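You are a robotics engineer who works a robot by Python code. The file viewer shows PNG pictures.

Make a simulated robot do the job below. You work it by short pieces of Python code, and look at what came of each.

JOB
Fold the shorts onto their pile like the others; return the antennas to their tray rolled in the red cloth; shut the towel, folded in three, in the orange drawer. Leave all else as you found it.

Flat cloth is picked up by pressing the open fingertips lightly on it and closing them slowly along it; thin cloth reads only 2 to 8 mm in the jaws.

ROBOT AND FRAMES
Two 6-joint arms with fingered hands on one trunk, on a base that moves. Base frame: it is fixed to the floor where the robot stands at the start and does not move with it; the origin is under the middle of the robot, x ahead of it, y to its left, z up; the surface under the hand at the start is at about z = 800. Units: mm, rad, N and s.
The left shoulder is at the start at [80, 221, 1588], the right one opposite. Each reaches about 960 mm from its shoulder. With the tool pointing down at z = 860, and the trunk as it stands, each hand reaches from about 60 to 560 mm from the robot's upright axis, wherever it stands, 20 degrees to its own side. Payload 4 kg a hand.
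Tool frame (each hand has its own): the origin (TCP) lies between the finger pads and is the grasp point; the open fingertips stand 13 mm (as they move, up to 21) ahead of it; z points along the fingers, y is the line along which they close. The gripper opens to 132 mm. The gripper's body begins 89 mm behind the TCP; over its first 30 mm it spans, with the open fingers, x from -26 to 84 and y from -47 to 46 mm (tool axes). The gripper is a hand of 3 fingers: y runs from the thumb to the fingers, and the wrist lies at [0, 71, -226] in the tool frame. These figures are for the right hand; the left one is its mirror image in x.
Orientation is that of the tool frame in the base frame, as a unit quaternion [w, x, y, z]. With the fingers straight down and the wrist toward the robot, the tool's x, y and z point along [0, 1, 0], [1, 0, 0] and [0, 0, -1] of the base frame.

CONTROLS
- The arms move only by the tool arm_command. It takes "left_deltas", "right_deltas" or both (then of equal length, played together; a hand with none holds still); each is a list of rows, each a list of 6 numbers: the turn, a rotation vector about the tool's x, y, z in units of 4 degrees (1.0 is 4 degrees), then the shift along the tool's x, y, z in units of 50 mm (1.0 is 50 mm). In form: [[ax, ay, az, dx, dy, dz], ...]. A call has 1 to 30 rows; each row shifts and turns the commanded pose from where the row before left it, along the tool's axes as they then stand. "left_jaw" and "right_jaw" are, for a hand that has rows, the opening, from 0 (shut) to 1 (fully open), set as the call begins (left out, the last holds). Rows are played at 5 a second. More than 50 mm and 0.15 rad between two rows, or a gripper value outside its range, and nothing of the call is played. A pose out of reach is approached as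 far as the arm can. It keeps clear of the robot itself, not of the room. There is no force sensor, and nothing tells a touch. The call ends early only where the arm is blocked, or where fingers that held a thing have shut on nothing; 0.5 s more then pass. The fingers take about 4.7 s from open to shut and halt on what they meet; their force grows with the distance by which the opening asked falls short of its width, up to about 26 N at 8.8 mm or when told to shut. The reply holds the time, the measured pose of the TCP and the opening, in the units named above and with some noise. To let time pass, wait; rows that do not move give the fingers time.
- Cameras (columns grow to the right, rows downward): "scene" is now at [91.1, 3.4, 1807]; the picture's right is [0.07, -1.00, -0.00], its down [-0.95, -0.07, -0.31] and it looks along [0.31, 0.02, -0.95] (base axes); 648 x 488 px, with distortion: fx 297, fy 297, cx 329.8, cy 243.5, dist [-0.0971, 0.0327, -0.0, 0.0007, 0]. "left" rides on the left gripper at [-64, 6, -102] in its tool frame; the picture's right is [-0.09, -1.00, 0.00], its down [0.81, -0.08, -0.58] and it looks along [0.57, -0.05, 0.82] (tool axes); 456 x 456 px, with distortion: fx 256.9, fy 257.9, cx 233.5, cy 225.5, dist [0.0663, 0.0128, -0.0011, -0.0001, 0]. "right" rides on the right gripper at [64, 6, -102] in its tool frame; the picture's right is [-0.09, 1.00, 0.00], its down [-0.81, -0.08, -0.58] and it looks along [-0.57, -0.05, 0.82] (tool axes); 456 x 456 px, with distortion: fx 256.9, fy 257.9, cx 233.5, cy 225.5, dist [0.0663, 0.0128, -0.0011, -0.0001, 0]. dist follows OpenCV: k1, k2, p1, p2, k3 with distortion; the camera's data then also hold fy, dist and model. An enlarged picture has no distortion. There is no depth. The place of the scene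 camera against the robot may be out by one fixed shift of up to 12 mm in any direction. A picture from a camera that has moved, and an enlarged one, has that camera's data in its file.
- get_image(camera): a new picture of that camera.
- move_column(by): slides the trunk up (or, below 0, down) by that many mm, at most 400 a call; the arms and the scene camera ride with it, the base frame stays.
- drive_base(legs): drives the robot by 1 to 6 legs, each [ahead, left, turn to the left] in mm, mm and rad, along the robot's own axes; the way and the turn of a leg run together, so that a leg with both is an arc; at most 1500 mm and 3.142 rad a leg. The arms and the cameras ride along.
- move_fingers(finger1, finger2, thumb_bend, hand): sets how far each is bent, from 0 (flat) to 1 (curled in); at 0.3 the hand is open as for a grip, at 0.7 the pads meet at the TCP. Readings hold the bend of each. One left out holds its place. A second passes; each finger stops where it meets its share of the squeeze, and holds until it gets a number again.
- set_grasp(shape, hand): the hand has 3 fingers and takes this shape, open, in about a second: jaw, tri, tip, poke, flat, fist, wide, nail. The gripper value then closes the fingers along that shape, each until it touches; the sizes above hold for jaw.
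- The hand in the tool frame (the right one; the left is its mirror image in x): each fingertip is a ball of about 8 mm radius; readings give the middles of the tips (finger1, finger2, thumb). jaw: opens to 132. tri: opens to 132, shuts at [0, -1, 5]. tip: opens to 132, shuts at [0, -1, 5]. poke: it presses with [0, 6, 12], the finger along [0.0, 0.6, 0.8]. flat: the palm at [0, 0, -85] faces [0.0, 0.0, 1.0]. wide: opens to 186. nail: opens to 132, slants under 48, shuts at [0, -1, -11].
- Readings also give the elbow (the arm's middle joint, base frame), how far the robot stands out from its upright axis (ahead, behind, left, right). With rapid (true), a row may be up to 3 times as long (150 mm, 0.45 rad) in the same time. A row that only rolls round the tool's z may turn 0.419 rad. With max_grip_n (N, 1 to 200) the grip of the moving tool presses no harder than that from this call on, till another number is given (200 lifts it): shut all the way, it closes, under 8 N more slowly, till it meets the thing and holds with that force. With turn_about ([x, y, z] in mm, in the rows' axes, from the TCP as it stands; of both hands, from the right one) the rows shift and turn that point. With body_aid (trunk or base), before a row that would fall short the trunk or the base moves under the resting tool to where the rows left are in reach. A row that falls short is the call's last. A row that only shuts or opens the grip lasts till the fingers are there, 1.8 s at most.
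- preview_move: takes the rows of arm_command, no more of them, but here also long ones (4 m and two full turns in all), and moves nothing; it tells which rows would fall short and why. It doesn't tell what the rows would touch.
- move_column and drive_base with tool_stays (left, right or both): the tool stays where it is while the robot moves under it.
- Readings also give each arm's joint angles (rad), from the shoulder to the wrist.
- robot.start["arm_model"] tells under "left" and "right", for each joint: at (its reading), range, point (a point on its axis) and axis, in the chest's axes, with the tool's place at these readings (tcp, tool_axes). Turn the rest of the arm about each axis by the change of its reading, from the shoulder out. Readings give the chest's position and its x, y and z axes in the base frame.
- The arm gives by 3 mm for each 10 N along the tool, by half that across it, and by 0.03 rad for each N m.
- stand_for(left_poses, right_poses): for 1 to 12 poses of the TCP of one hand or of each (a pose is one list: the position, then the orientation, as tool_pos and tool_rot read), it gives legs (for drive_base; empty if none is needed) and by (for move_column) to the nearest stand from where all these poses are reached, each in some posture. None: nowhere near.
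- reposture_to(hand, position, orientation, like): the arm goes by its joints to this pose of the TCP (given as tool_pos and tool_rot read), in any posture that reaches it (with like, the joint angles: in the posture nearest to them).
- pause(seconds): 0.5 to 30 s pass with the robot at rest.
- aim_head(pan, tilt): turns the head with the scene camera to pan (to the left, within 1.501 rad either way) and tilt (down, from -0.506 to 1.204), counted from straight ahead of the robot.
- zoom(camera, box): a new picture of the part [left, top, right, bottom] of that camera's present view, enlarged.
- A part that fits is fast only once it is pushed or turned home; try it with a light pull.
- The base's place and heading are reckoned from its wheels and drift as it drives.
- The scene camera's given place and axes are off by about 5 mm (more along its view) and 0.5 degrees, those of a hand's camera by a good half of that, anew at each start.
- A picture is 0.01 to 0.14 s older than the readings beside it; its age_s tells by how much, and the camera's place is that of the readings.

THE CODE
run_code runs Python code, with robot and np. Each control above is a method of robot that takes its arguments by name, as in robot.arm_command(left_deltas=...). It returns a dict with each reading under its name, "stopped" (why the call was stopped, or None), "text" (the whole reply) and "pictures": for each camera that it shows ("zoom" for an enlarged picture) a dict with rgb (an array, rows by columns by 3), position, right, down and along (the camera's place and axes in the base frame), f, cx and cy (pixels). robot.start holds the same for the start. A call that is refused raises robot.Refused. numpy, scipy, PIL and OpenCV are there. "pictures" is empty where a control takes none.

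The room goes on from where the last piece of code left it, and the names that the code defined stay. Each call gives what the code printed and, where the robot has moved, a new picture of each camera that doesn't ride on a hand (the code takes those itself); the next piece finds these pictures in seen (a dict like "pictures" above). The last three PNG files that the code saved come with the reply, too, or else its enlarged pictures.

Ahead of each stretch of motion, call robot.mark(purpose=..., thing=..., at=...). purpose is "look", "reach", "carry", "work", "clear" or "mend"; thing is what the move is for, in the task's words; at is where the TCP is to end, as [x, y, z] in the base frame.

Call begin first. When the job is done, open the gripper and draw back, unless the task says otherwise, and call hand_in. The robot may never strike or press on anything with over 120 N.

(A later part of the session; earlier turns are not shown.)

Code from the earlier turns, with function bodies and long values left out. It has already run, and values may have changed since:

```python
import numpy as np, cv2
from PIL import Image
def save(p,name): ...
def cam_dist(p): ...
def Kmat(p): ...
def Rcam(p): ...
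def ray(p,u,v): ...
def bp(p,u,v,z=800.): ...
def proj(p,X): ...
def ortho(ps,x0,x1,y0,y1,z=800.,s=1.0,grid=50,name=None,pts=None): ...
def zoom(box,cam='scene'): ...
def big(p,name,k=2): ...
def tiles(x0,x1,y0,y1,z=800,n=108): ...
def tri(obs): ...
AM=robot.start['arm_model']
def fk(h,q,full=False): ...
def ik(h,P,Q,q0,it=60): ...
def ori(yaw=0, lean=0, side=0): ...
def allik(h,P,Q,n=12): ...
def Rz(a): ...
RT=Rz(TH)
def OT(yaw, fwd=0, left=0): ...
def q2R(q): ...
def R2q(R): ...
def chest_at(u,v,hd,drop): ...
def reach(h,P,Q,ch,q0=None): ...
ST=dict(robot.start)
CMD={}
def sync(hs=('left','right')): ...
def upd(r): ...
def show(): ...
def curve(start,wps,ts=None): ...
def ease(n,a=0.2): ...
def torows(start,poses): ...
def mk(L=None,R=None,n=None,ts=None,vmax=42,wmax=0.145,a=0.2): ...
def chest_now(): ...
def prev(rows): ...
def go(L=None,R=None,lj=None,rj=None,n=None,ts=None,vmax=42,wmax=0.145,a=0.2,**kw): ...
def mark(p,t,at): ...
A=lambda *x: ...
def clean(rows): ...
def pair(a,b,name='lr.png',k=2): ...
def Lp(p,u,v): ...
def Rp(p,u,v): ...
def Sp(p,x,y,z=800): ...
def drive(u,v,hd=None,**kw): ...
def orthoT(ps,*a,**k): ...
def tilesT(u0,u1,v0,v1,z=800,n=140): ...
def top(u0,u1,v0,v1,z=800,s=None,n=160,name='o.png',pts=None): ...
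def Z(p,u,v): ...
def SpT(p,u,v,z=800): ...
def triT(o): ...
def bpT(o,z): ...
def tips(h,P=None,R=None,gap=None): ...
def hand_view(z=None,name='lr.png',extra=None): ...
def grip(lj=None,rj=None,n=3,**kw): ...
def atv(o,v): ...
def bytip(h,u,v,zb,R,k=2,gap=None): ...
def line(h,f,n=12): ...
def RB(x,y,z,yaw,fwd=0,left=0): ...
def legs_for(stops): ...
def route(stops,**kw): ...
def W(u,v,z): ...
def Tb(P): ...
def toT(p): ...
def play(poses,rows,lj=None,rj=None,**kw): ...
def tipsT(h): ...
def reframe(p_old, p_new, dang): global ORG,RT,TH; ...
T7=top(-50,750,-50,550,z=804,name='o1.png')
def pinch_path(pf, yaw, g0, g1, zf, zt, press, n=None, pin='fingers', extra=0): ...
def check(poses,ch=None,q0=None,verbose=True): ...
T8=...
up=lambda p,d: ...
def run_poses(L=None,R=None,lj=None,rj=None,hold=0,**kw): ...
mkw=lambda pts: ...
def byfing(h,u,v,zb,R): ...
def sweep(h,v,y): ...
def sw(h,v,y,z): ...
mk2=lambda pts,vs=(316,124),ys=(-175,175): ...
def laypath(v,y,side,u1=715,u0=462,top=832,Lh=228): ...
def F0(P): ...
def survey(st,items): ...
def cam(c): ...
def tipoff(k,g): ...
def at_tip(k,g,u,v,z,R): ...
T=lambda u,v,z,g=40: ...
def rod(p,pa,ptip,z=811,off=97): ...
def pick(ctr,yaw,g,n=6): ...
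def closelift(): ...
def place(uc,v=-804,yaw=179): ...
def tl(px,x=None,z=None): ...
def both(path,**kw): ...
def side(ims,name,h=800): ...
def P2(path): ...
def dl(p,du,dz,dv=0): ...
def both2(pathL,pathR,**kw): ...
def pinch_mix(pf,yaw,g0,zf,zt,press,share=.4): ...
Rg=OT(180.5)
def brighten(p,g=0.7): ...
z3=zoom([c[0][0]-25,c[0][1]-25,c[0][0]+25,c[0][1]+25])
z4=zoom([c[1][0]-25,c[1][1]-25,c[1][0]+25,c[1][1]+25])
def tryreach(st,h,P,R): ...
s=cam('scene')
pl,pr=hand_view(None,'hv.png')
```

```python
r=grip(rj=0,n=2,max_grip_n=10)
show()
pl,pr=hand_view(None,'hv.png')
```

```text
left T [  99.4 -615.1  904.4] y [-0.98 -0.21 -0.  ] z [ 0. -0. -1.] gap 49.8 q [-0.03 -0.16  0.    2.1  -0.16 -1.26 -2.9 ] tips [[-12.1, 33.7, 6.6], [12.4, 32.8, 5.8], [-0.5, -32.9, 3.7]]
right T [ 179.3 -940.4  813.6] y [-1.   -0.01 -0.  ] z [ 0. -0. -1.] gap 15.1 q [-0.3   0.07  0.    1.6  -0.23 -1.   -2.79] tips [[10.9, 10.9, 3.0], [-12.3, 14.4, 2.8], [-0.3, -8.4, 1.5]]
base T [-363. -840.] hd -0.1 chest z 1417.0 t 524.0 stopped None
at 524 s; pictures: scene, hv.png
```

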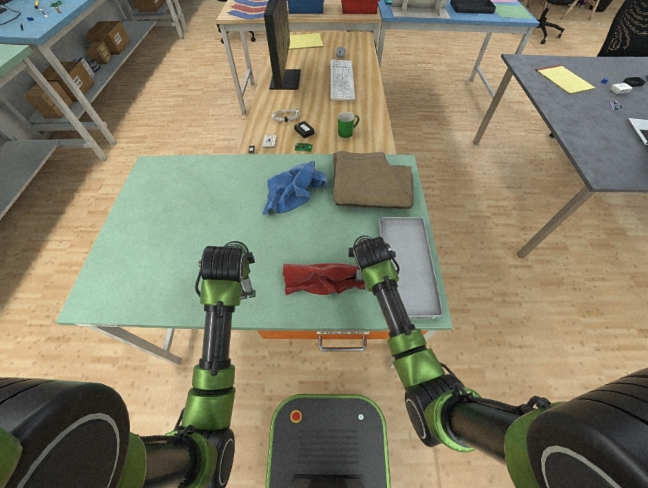

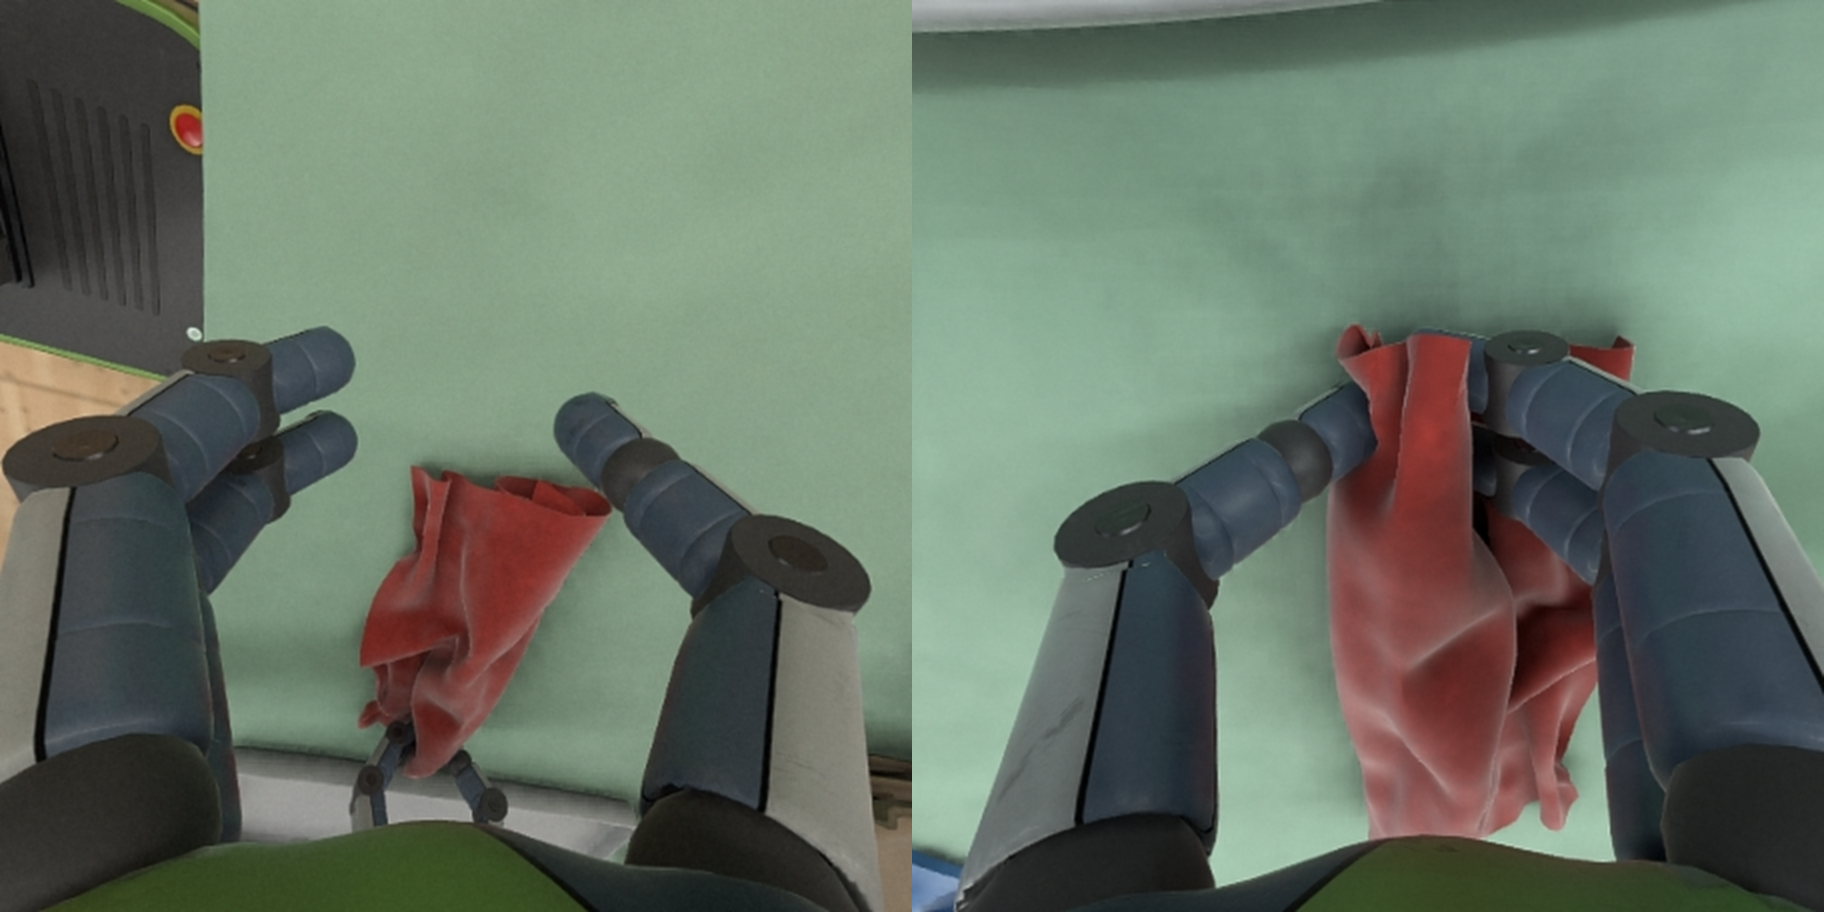

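```python
mark('reach','red cloth roll: raise one end, left hand to its other half',W(176,-772,885))
Lg=OT(-178)
P0,R0=CMD['right']
poses,rows=mk(L=[(W(150,-720,900),OT(-173)),(W(172,-772,885),Lg)],R=[(W(179,-938,830),Rg),(W(179,-934,862),Rg)],n=14)
check(poses)
r=play(poses,rows,lj=100,rj=0,max_grip_n=14)
show()
pl,pr=hand_view(801,'hv.png')
t=top(40,300,-1040,-640,z=815,s=4,name='o.png')
```

```text
left n 14 maxerr 0.1 bad [] margins [1.49 1.01 0.48 2.58 0.73 0.1 ] step 0.04 min|j6| 1.22 joint-table 311 end [-0.38  0.11  0.    1.76 -0.28 -1.22 -2.72]
right n 14 maxerr 0.0 bad [] margins [1.56 1.23 0.86 2.64 0.87 0.19] step 0.01 min|j6| 1.00 joint-table 240 end [-0.31  0.09  0.    1.71 -0.21 -1.13 -2.82]
arm-arm 162
left at [ 171.5 -772.2  884.8] err [-0.5 -0.2 -0.2] rot 0.006 gap 100.2
right at [ 178.7 -936.4  861.3] err [-0.3 -2.4 -0.7] rot 0.004 gap 9.2
left T [ 171.5 -772.2  884.8] y [-1.   -0.04 -0.  ] z [ 0.   -0.01 -1.  ] gap 100.2 q [-0.38  0.1   0.    1.77 -0.28 -1.22 -2.71] tips [[-11.4, 57.9, 4.9], [11.7, 57.9, 5.5], [0.0, -59.2, 4.0]]
right T [ 178.7 -936.4  861.3] y [-1.   -0.01 -0.  ] z [ 0. -0. -1.] gap 9.2 q [-0.31  0.08  0.    1.73 -0.22 -1.13 -2.82] tips [[11.3, 9.3, 4.1], [-11.8, 11.3, 4.0], [0.4, -6.8, 1.5]]
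base T [-363. -840.] hd -0.1 chest z 1417.0 t 527.5 stopped None
at 528 s; pictures: scene, hv.png, o.png
```

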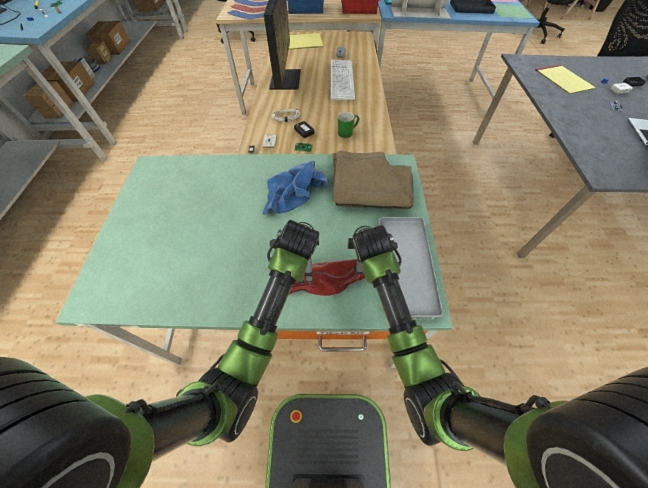

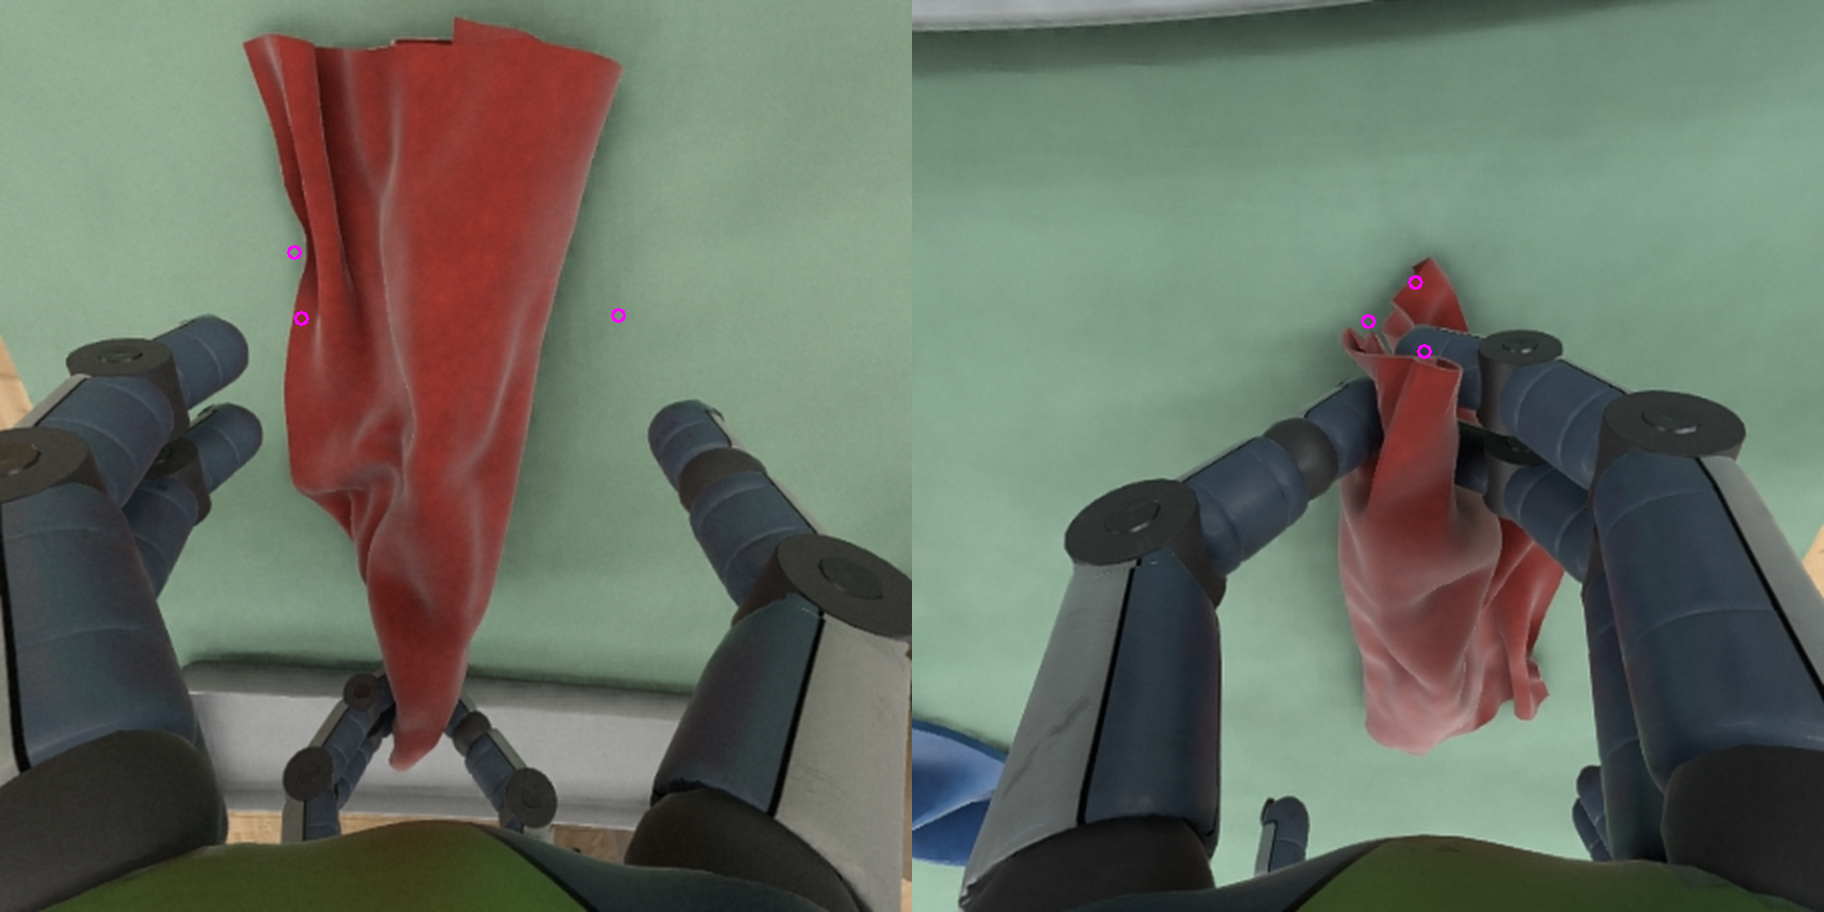

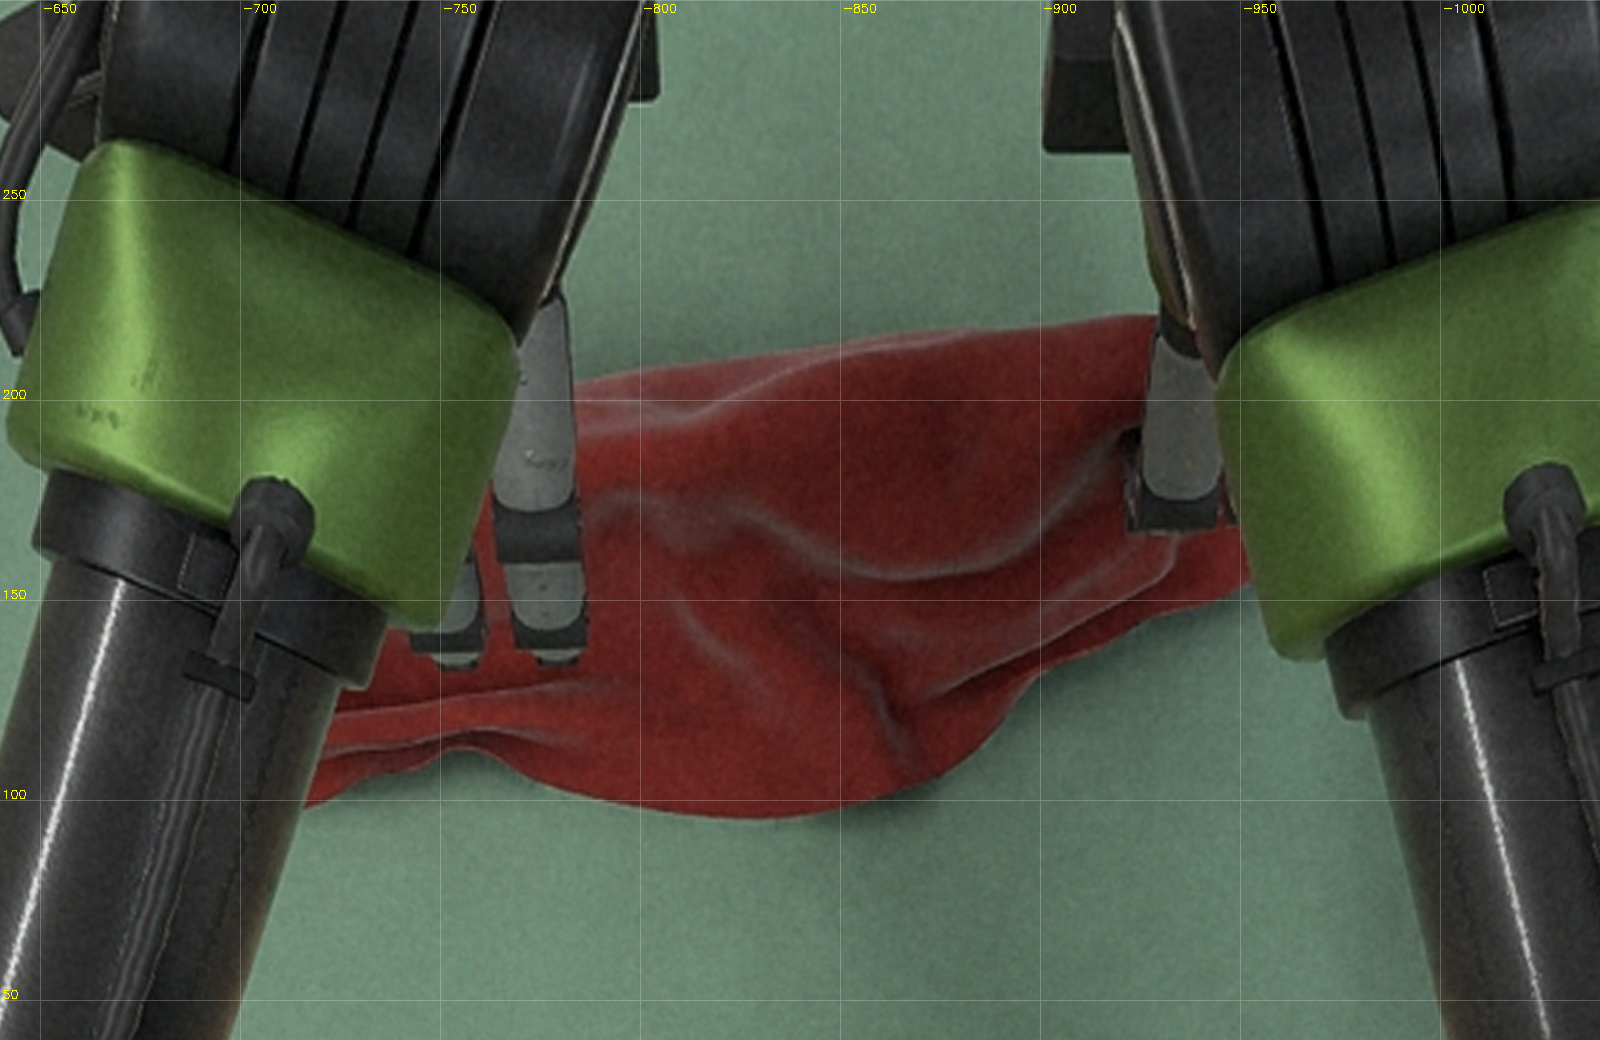

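```python
mark('reach','antennas in the red cloth: left hand under the rods',W(178,-782,815))
Lg=OT(-179)
poses,rows=mk(L=[(W(177,-780,852),Lg),(W(178,-782,814.6),Lg)],R=[(W(179,-933,868),Rg),(W(179,-931,876),Rg)],n=8)
check(poses)
r=play(poses,rows,lj=78,rj=0)
pl,pr=hand_view(None,'hv0.png')
r=grip(lj=0,n=1,max_grip_n=8)
show()
pl,pr=hand_view(None,'hv.png')
```

```text
left n 8 maxerr 0.1 bad [] margins [1.47 1.26 0.82 2.56 0.8  0.29] step 0.03 min|j6| 1.02 joint-table 240 end [-0.4   0.11  0.    1.54 -0.31 -1.02 -2.65]
right n 8 maxerr 0.0 bad [] margins [1.55 1.24 0.82 2.65 0.83 0.19] step 0.01 min|j6| 1.14 joint-table 289 end [-0.32  0.1   0.    1.74 -0.21 -1.17 -2.82]
arm-arm 152
left at [ 177.9 -782.   814.7] err [-0.1  0.   0.1] rot 0.008 gap 77.3
right at [ 179.  -933.5  874.9] err [ 0.  -2.5 -1.1] rot 0.004 gap 9.2
left T [ 177.7 -782.1  815.3] y [-1.   -0.02  0.  ] z [-0.   -0.01 -1.  ] gap 0.0 q [-0.4   0.11  0.    1.56 -0.3  -1.03 -2.65] tips [[-12.3, 8.9, 6.5], [11.3, 6.9, 6.9], [-0.8, -6.9, 5.2]]
right T [ 179.1 -933.6  874.9] y [-1.   -0.01 -0.  ] z [ 0. -0. -1.] gap 9.2 q [-0.32  0.09  0.    1.76 -0.22 -1.17 -2.82] tips [[11.8, 9.7, 4.4], [-11.8, 11.3, 4.0], [0.4, -6.8, 1.5]]
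base T [-363. -840.] hd -0.1 chest z 1417.0 t 534.1 stopped None
at 535 s; pictures: scene, hv0.png, hv.png
```

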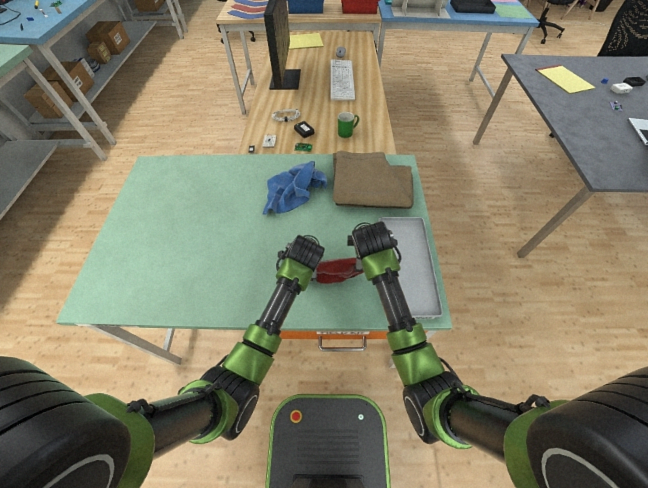

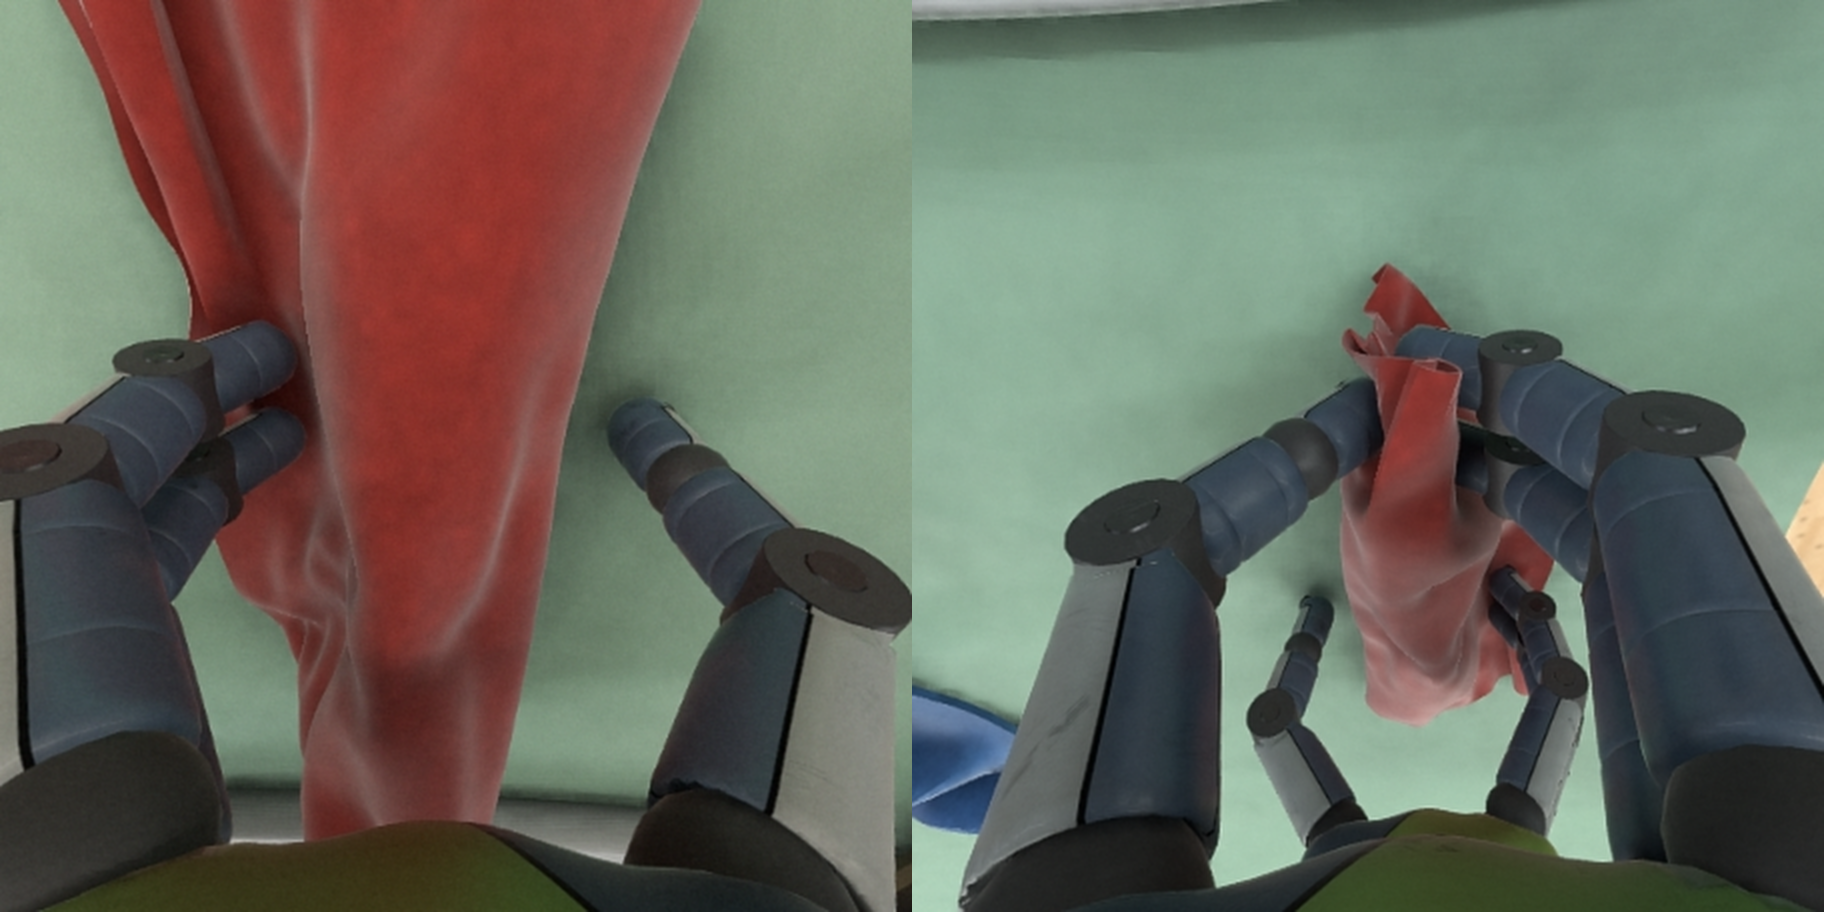

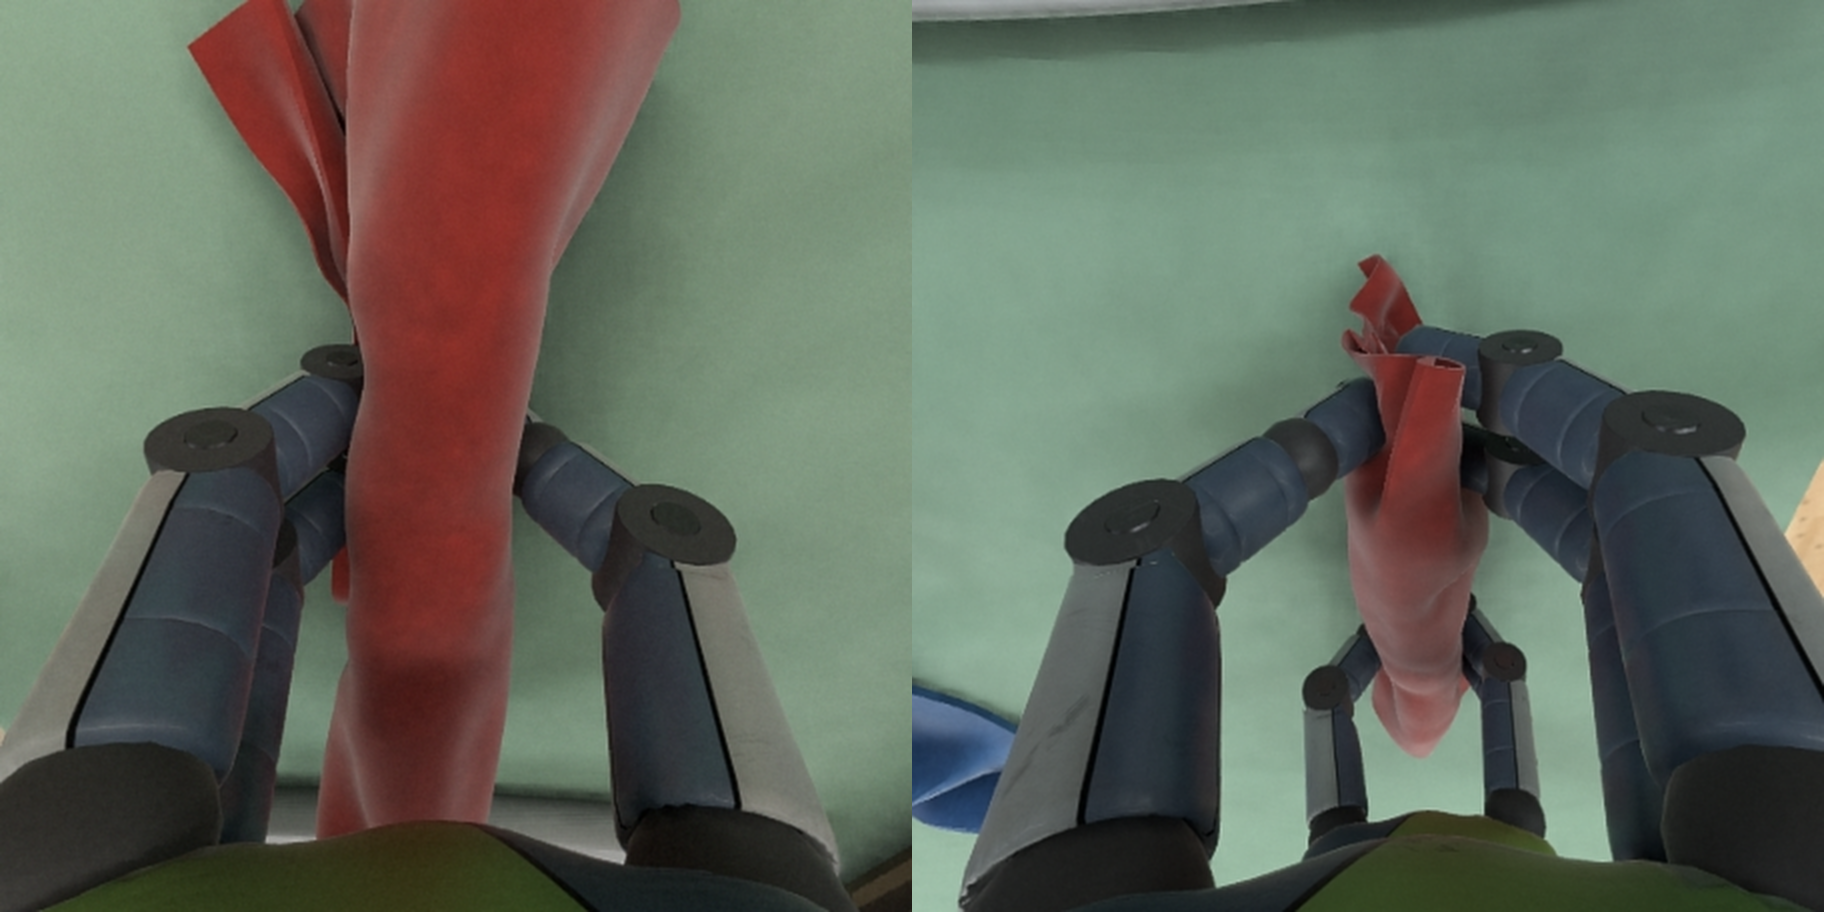

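```python
mark('carry','antennas rolled in the red cloth',W(207,-1085,830))
poses,rows=mk(L=[(W(178,-782,850),Lg),(W(178,-782,890),Lg)],R=[(W(179,-933,881),Rg),(W(179,-935,910),Rg)],n=13)
r=play(poses,rows,lj=0,rj=0)
show()
pl,pr=hand_view(None,'hv.png')
s=cam('scene');c=proj(s,np.array([W(181,-830,880)]))[0]
z1=zoom([c[0]-80,c[1]-50,c[0]+80,c[1]+60]); big(z1,'z.png',2)
upd(robot.aim_head(pan=-0.95,tilt=1.0)); s=cam('scene'); big(s,'s.png',2)
```

```text
left at [ 177.6 -781.9  890.2] err [-0.4  0.1  0.2] rot 0.008 gap 0.0
right at [ 178.6 -937.4  910.1] err [-0.4 -2.4  0.1] rot 0.004 gap 9.0
left T [ 177.6 -781.9  890.2] y [-1.   -0.02  0.  ] z [-0.   -0.01 -1.  ] gap 0.0 q [-0.4   0.12  0.    1.76 -0.28 -1.24 -2.72] tips [[-11.6, 7.7, 6.5], [11.3, 6.9, 6.9], [0.5, -5.7, 4.7]]
right T [ 178.6 -937.4  910.1] y [-1.   -0.01 -0.  ] z [ 0. -0. -1.] gap 9.0 q [-0.31  0.1   0.    1.84 -0.2  -1.27 -2.85] tips [[11.8, 9.7, 4.4], [-11.8, 11.3, 4.0], [0.4, -6.8, 1.5]]
base T [-363. -840.] hd -0.1 chest z 1417.0 t 538.5 stopped None
at 541 s; pictures: scene, hv.png, z.png, s.png
```

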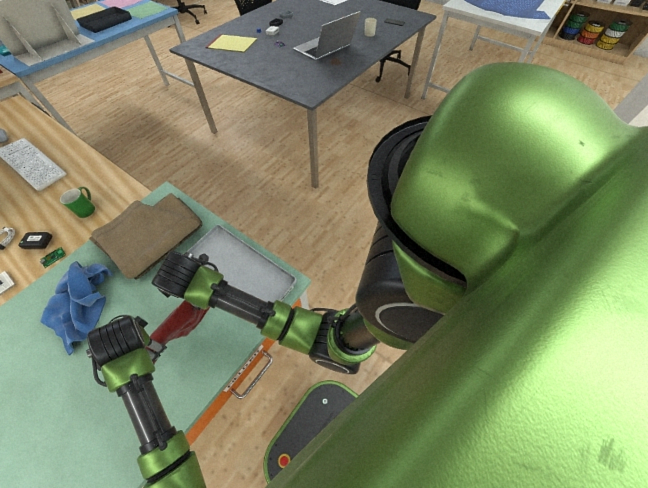

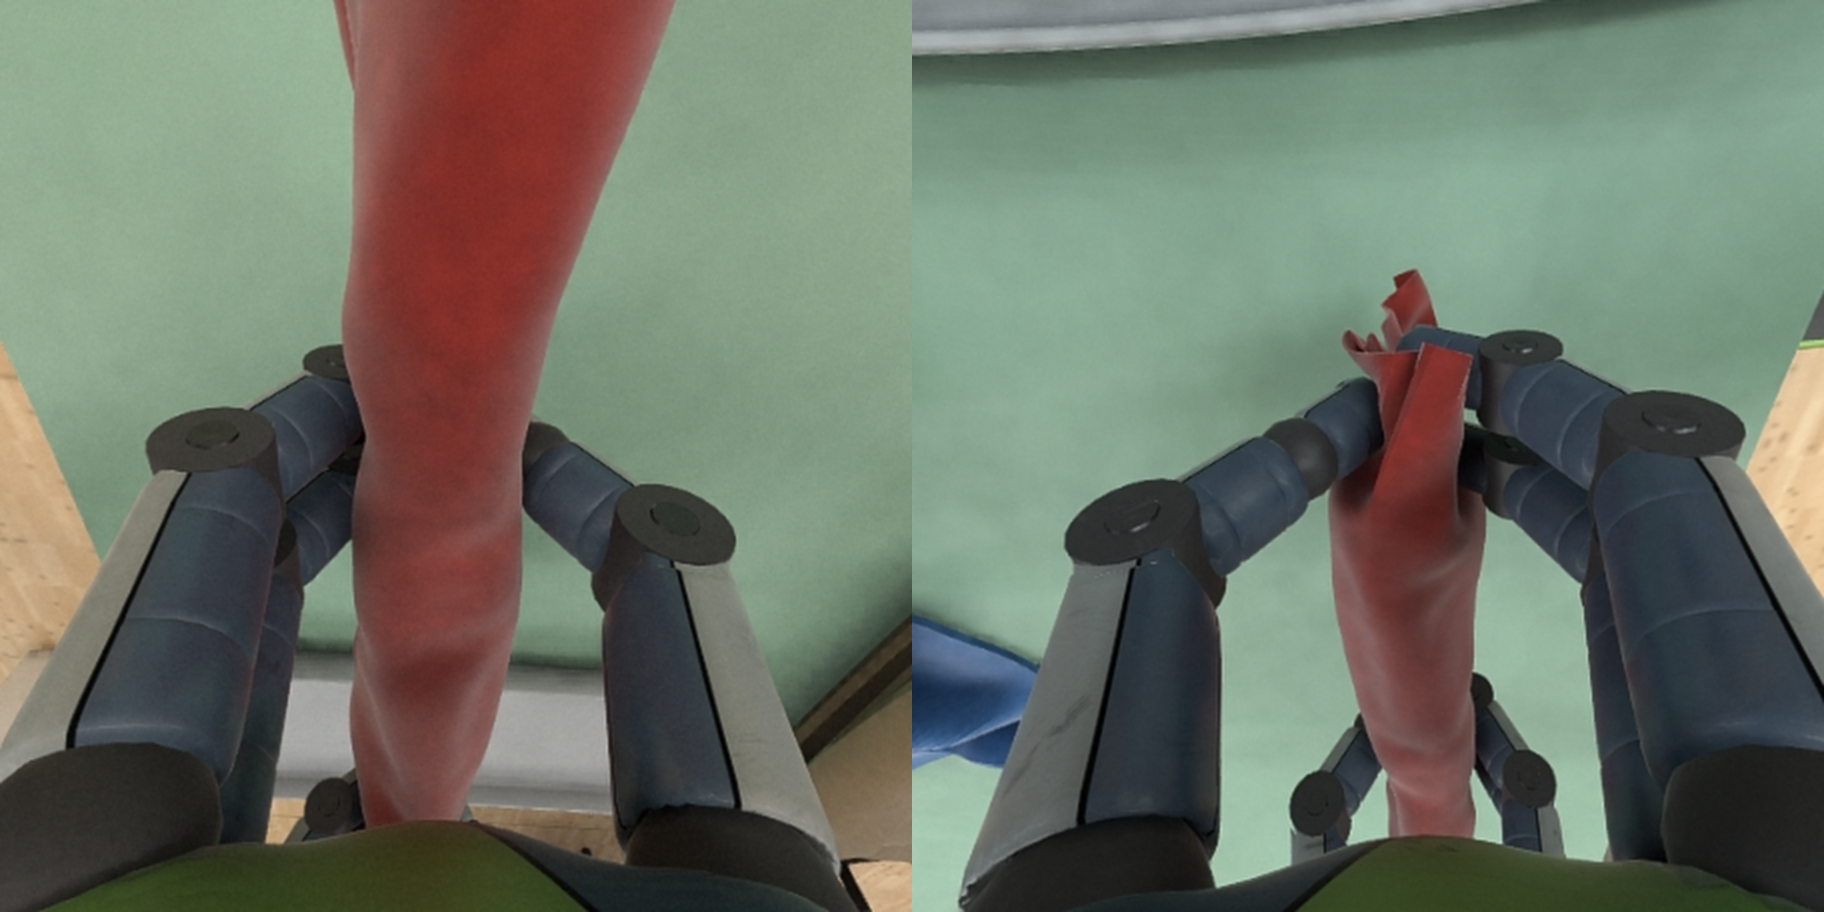

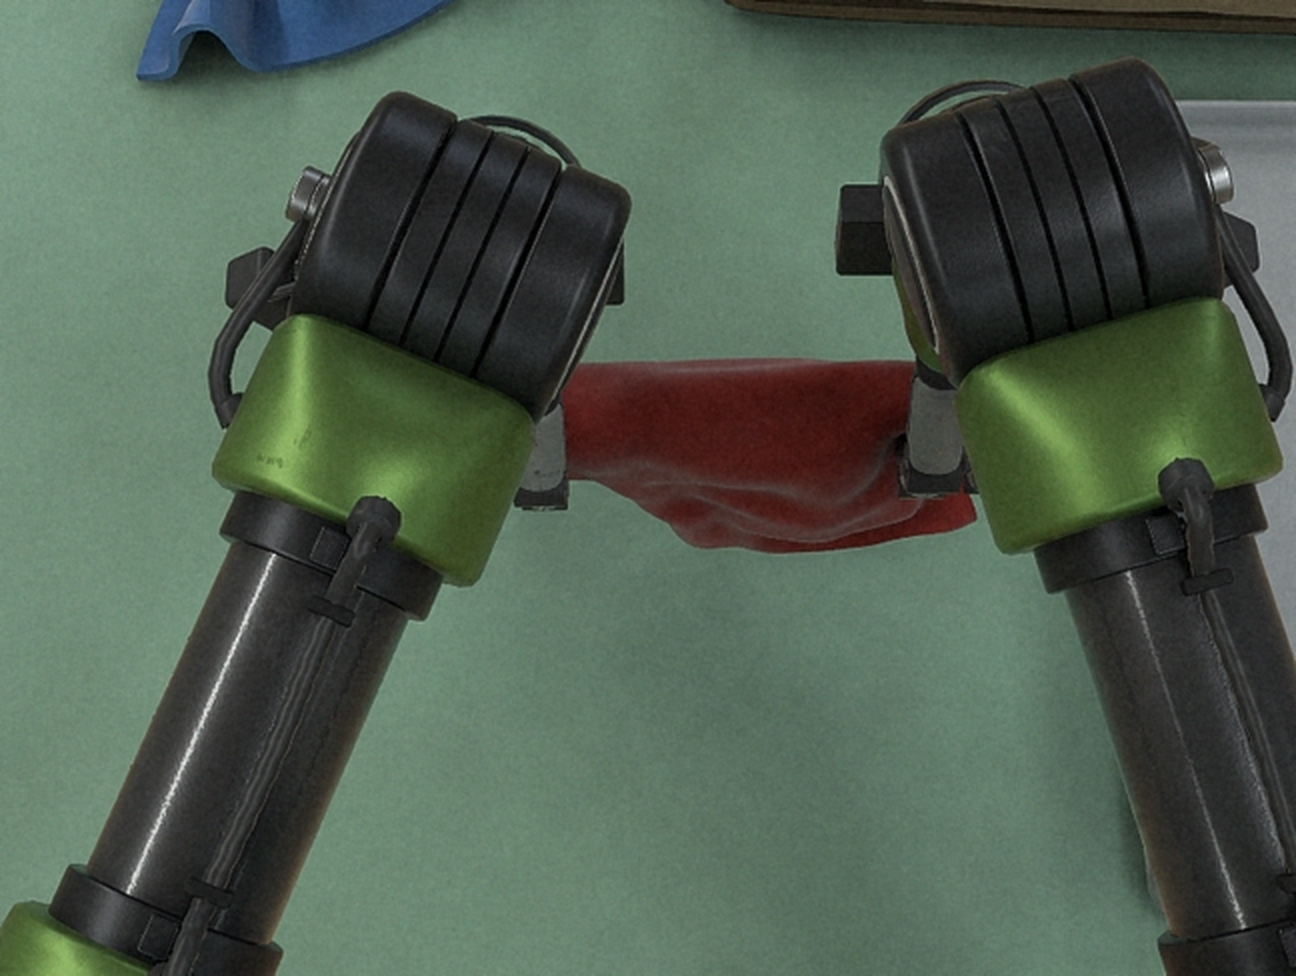

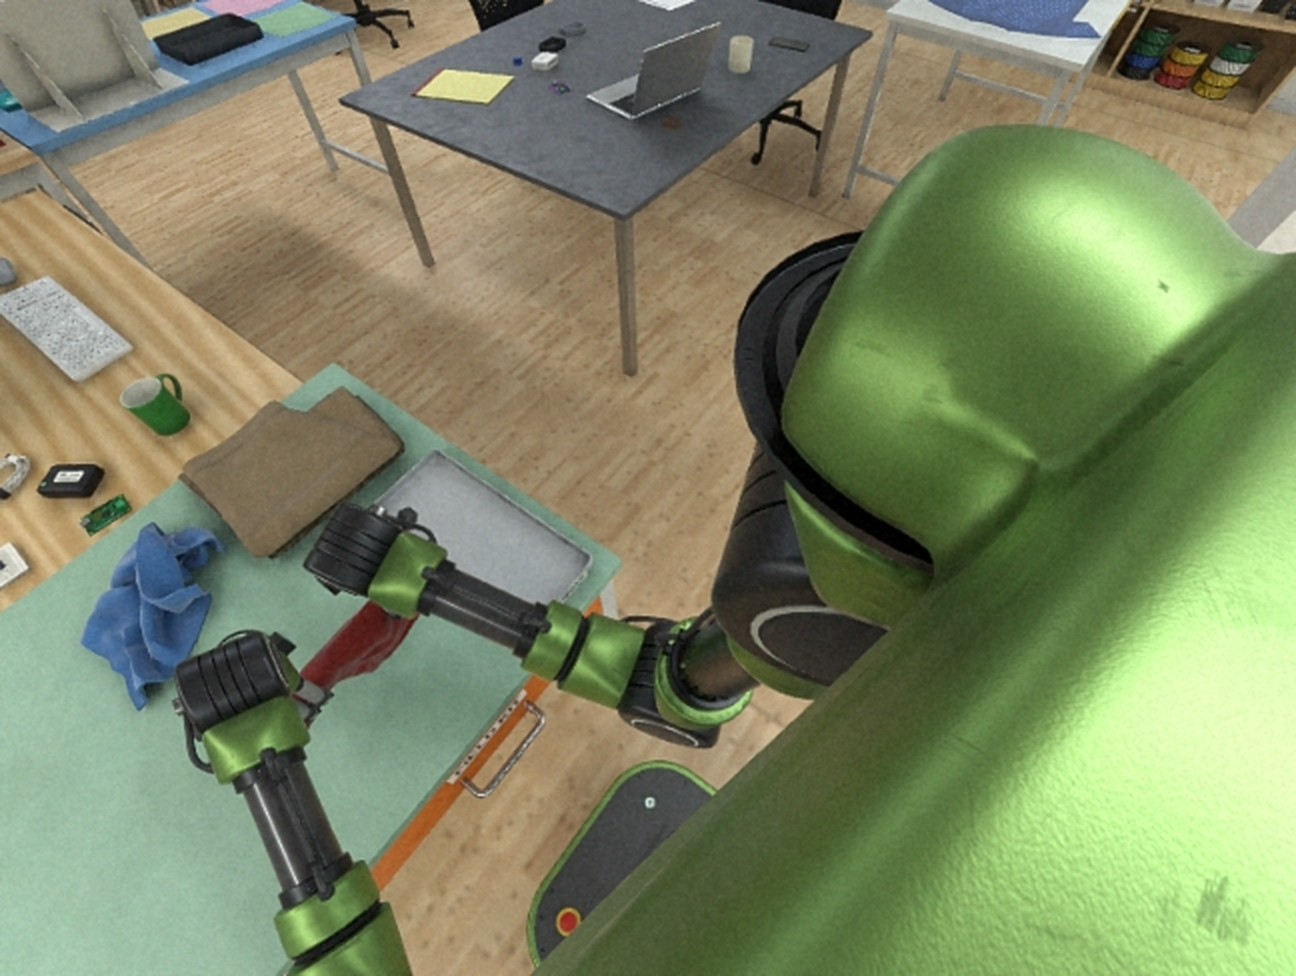

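```python
stops=[(-405,-1250,16),(-215,-1560,53),(200,-1635,90)]
def sweep(stops,n=8):
    b=np.array(ST['robot x, y, heading'],float); out=[]
    for a,l,t in legs_for(stops):
        for i in range(n):
            d=Rz(b[2]+t/n/2)@A(a/n,l/n,0); b=b+A(d[0],d[1],t/n); out.append(b.copy())
    return out
fp=np.array([[270,170],[200,245],[-220,245],[-290,170],[-290,-170],[-220,-245],[200,-245],[270,-170]],float)
im=cv2.resize(np.ascontiguousarray(s['rgb']),None,fx=2,fy=2); cl=[]
for b in sweep(stops):
    pts=np.array([A(b[0],b[1],0)+Rz(b[2])@A(x,y,0) for x,y in fp]); T=np.array([Tb(p) for p in pts])
    dense=np.vstack([np.linspace(T[i],T[(i+1)%8],12) for i in range(8)])
    cl.append(np.hypot(np.maximum(0,-dense[:,0]),np.maximum(0,-1200-dense[:,1])).min())
    cv2.polylines(im,[(proj(s,pts)*2).astype(np.int32)],True,(255,0,0),1)
    roll=Tb(A(b[0],b[1],0)+Rz(b[2])@A(542,14,0))
print(np.round(cl),roll)
Image.fromarray(im).save('s.png'); print(ST['left_elbow'],ST['right_elbow'],ST['stands out'])
```

```text
[ 99. 104. 106. 108. 109. 116. 124. 134. 131. 130. 130. 131. 134. 137.
 142. 147. 144. 142. 142. 144. 147. 151. 158. 165.] [  186.16215521 -1093.12562086     0.        ]
[225.0, 204.0, 1050.0] [137.0, -173.0, 1048.0] [600.0, 290.0, 310.0, 310.0]
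at 541 s; pictures: s.png
```

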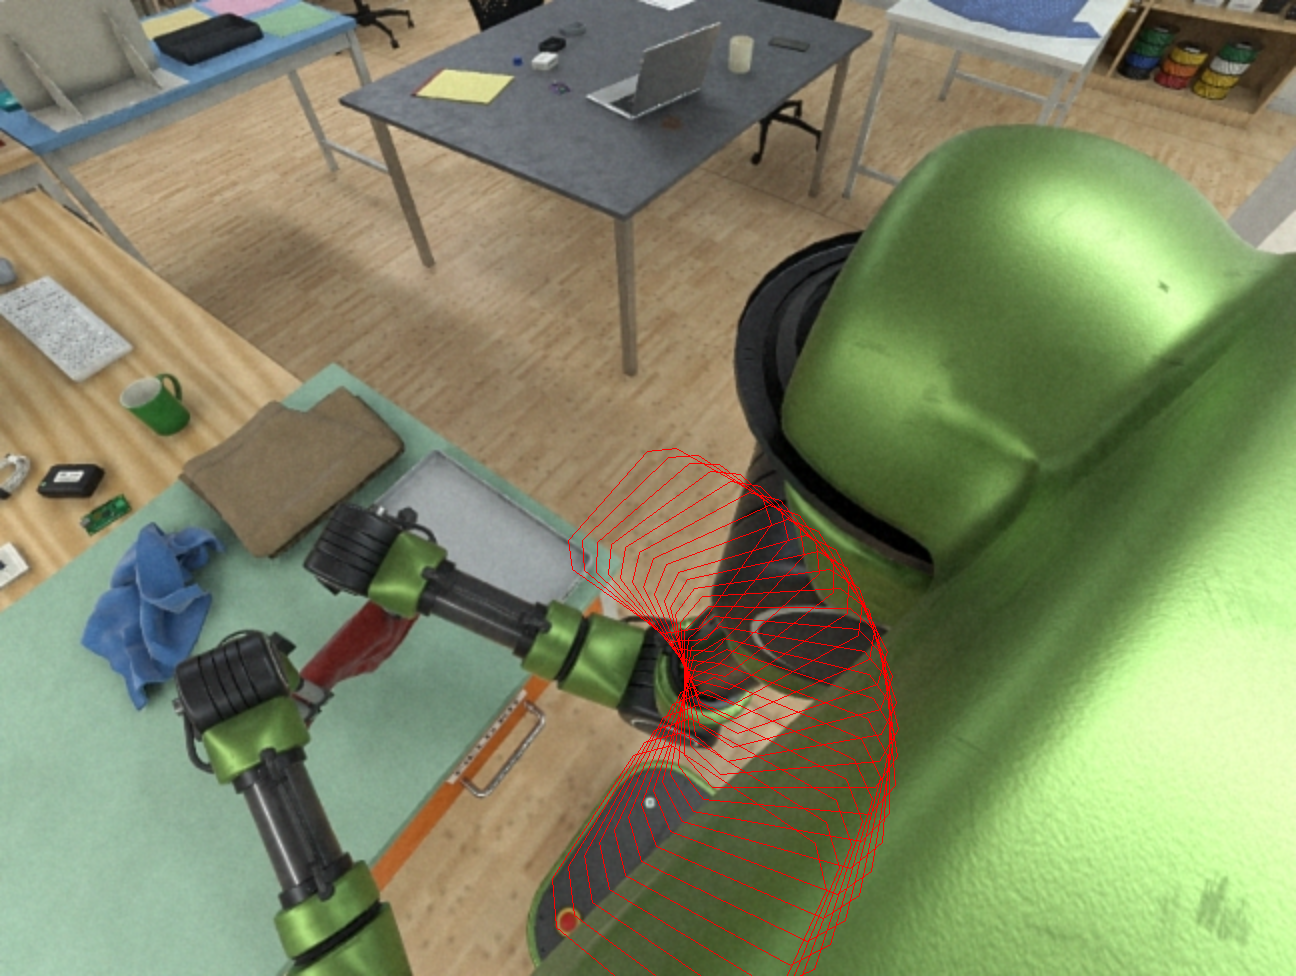

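```python
print(Tb([0,0,0]))
cands=[]
for k,v in list(globals().items()):
    vs=v if isinstance(v,(list,tuple)) else [v]
    for i,x in enumerate(vs[:3]):
        if isinstance(x,dict) and 'rgb' in x and 'position' in x and x['rgb'].shape[1]==648 and x.get('f',0)<320:
            al=RT.T@np.array(x['along']); cands.append((k,i,Tb(x['position']).round(0).tolist(),round(np.degrees(np.arctan2(al[1],al[0]))),round(np.degrees(np.arcsin(-al[2])))))
seenp=set()
for c in cands:
    key=(tuple(np.round(np.array(c[2])/30)),c[3]//5)
    if key not in seenp: print(c); seenp.add(key)
def ov(p):
    im=np.ascontiguousarray(p['rgb']).copy()
    for b in sweep(stops,3):
        pts=np.array([A(b[0],b[1],0)+Rz(b[2])@A(x,y,0) for x,y in fp])
        cv2.polylines(im,[(proj(p,pts)).astype(np.int32)],True,(255,0,0),1)
    return im
big(ov(robot.start['pictures']['scene']),'s.png',2)
```

```text
[-382.84703676 -899.53476801    0.        ]
('T0', 0, [-295.0, -877.0, 1807.0], 17, 72)
('s', 0, [-284.0, -905.0, 1654.0], -55, 57)
('T2', 0, [-43.0, -359.0, 1530.0], 7, 55)
('T4', 0, [-245.0, -368.0, 1530.0], 7, 55)
('S6', 0, [-309.0, -297.0, 1531.0], 77, 54)
('T7', 0, [160.0, 203.0, 1526.0], -89, 58)
('T8', 0, [164.0, 155.0, 1454.0], -89, 58)
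('S10', 0, [-264.0, -859.0, 1554.0], 1, 58)
('T11', 0, [-90.0, -873.0, 1554.0], 0, 58)
('T13', 0, [-252.0, -841.0, 1654.0], 0, 58)
at 541 s; pictures: s.png
```

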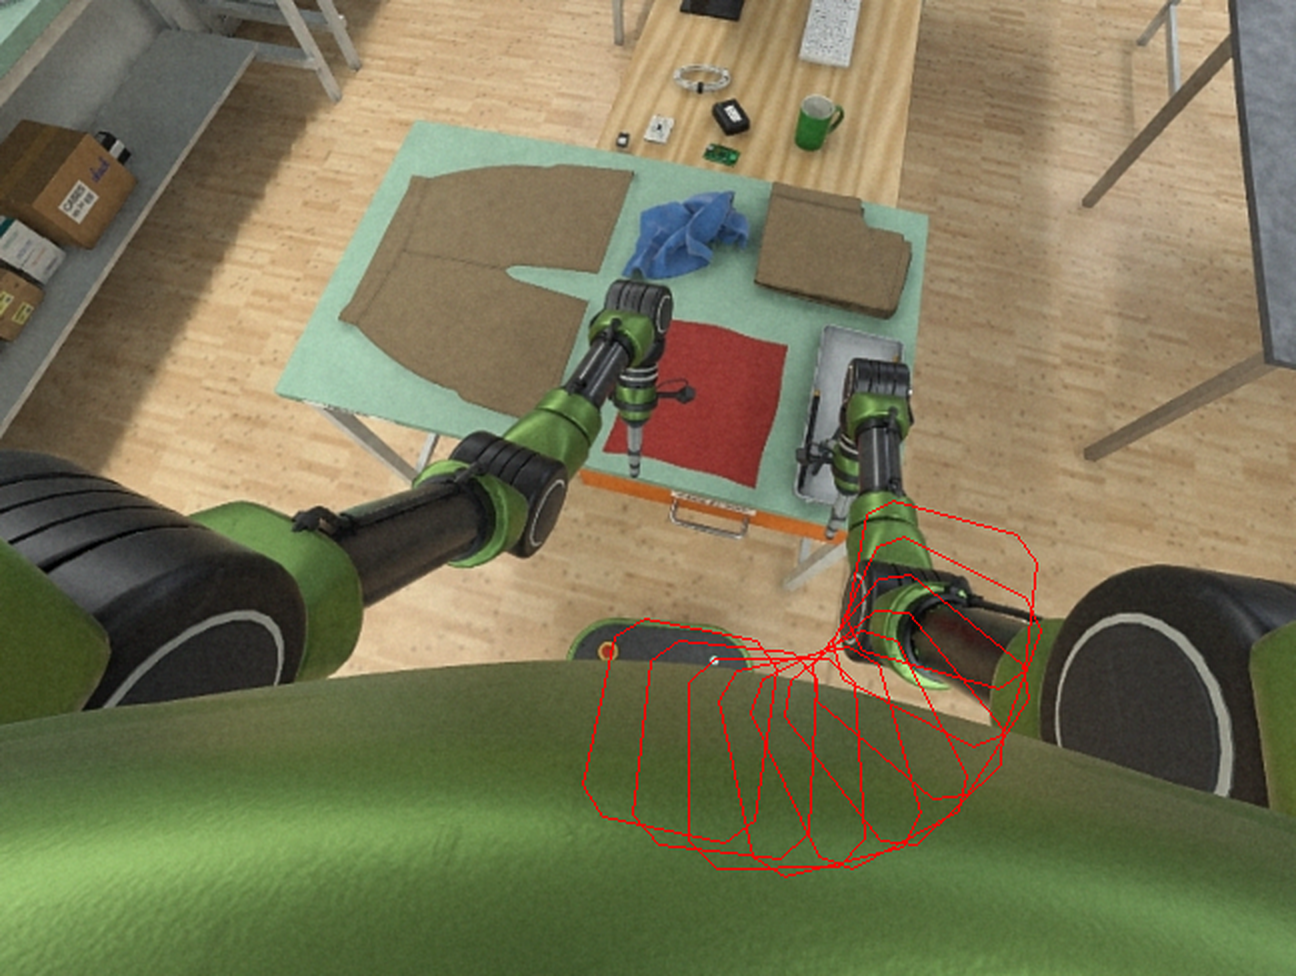

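```python
side([{'rgb':ov(T7[0])},{'rgb':ov(T8[0])}],'s.png',720)
big(ov(T7[0])[:220,250:560],'s2.png',4)
```

```text
at 541 s; pictures: s.png, s2.png
```

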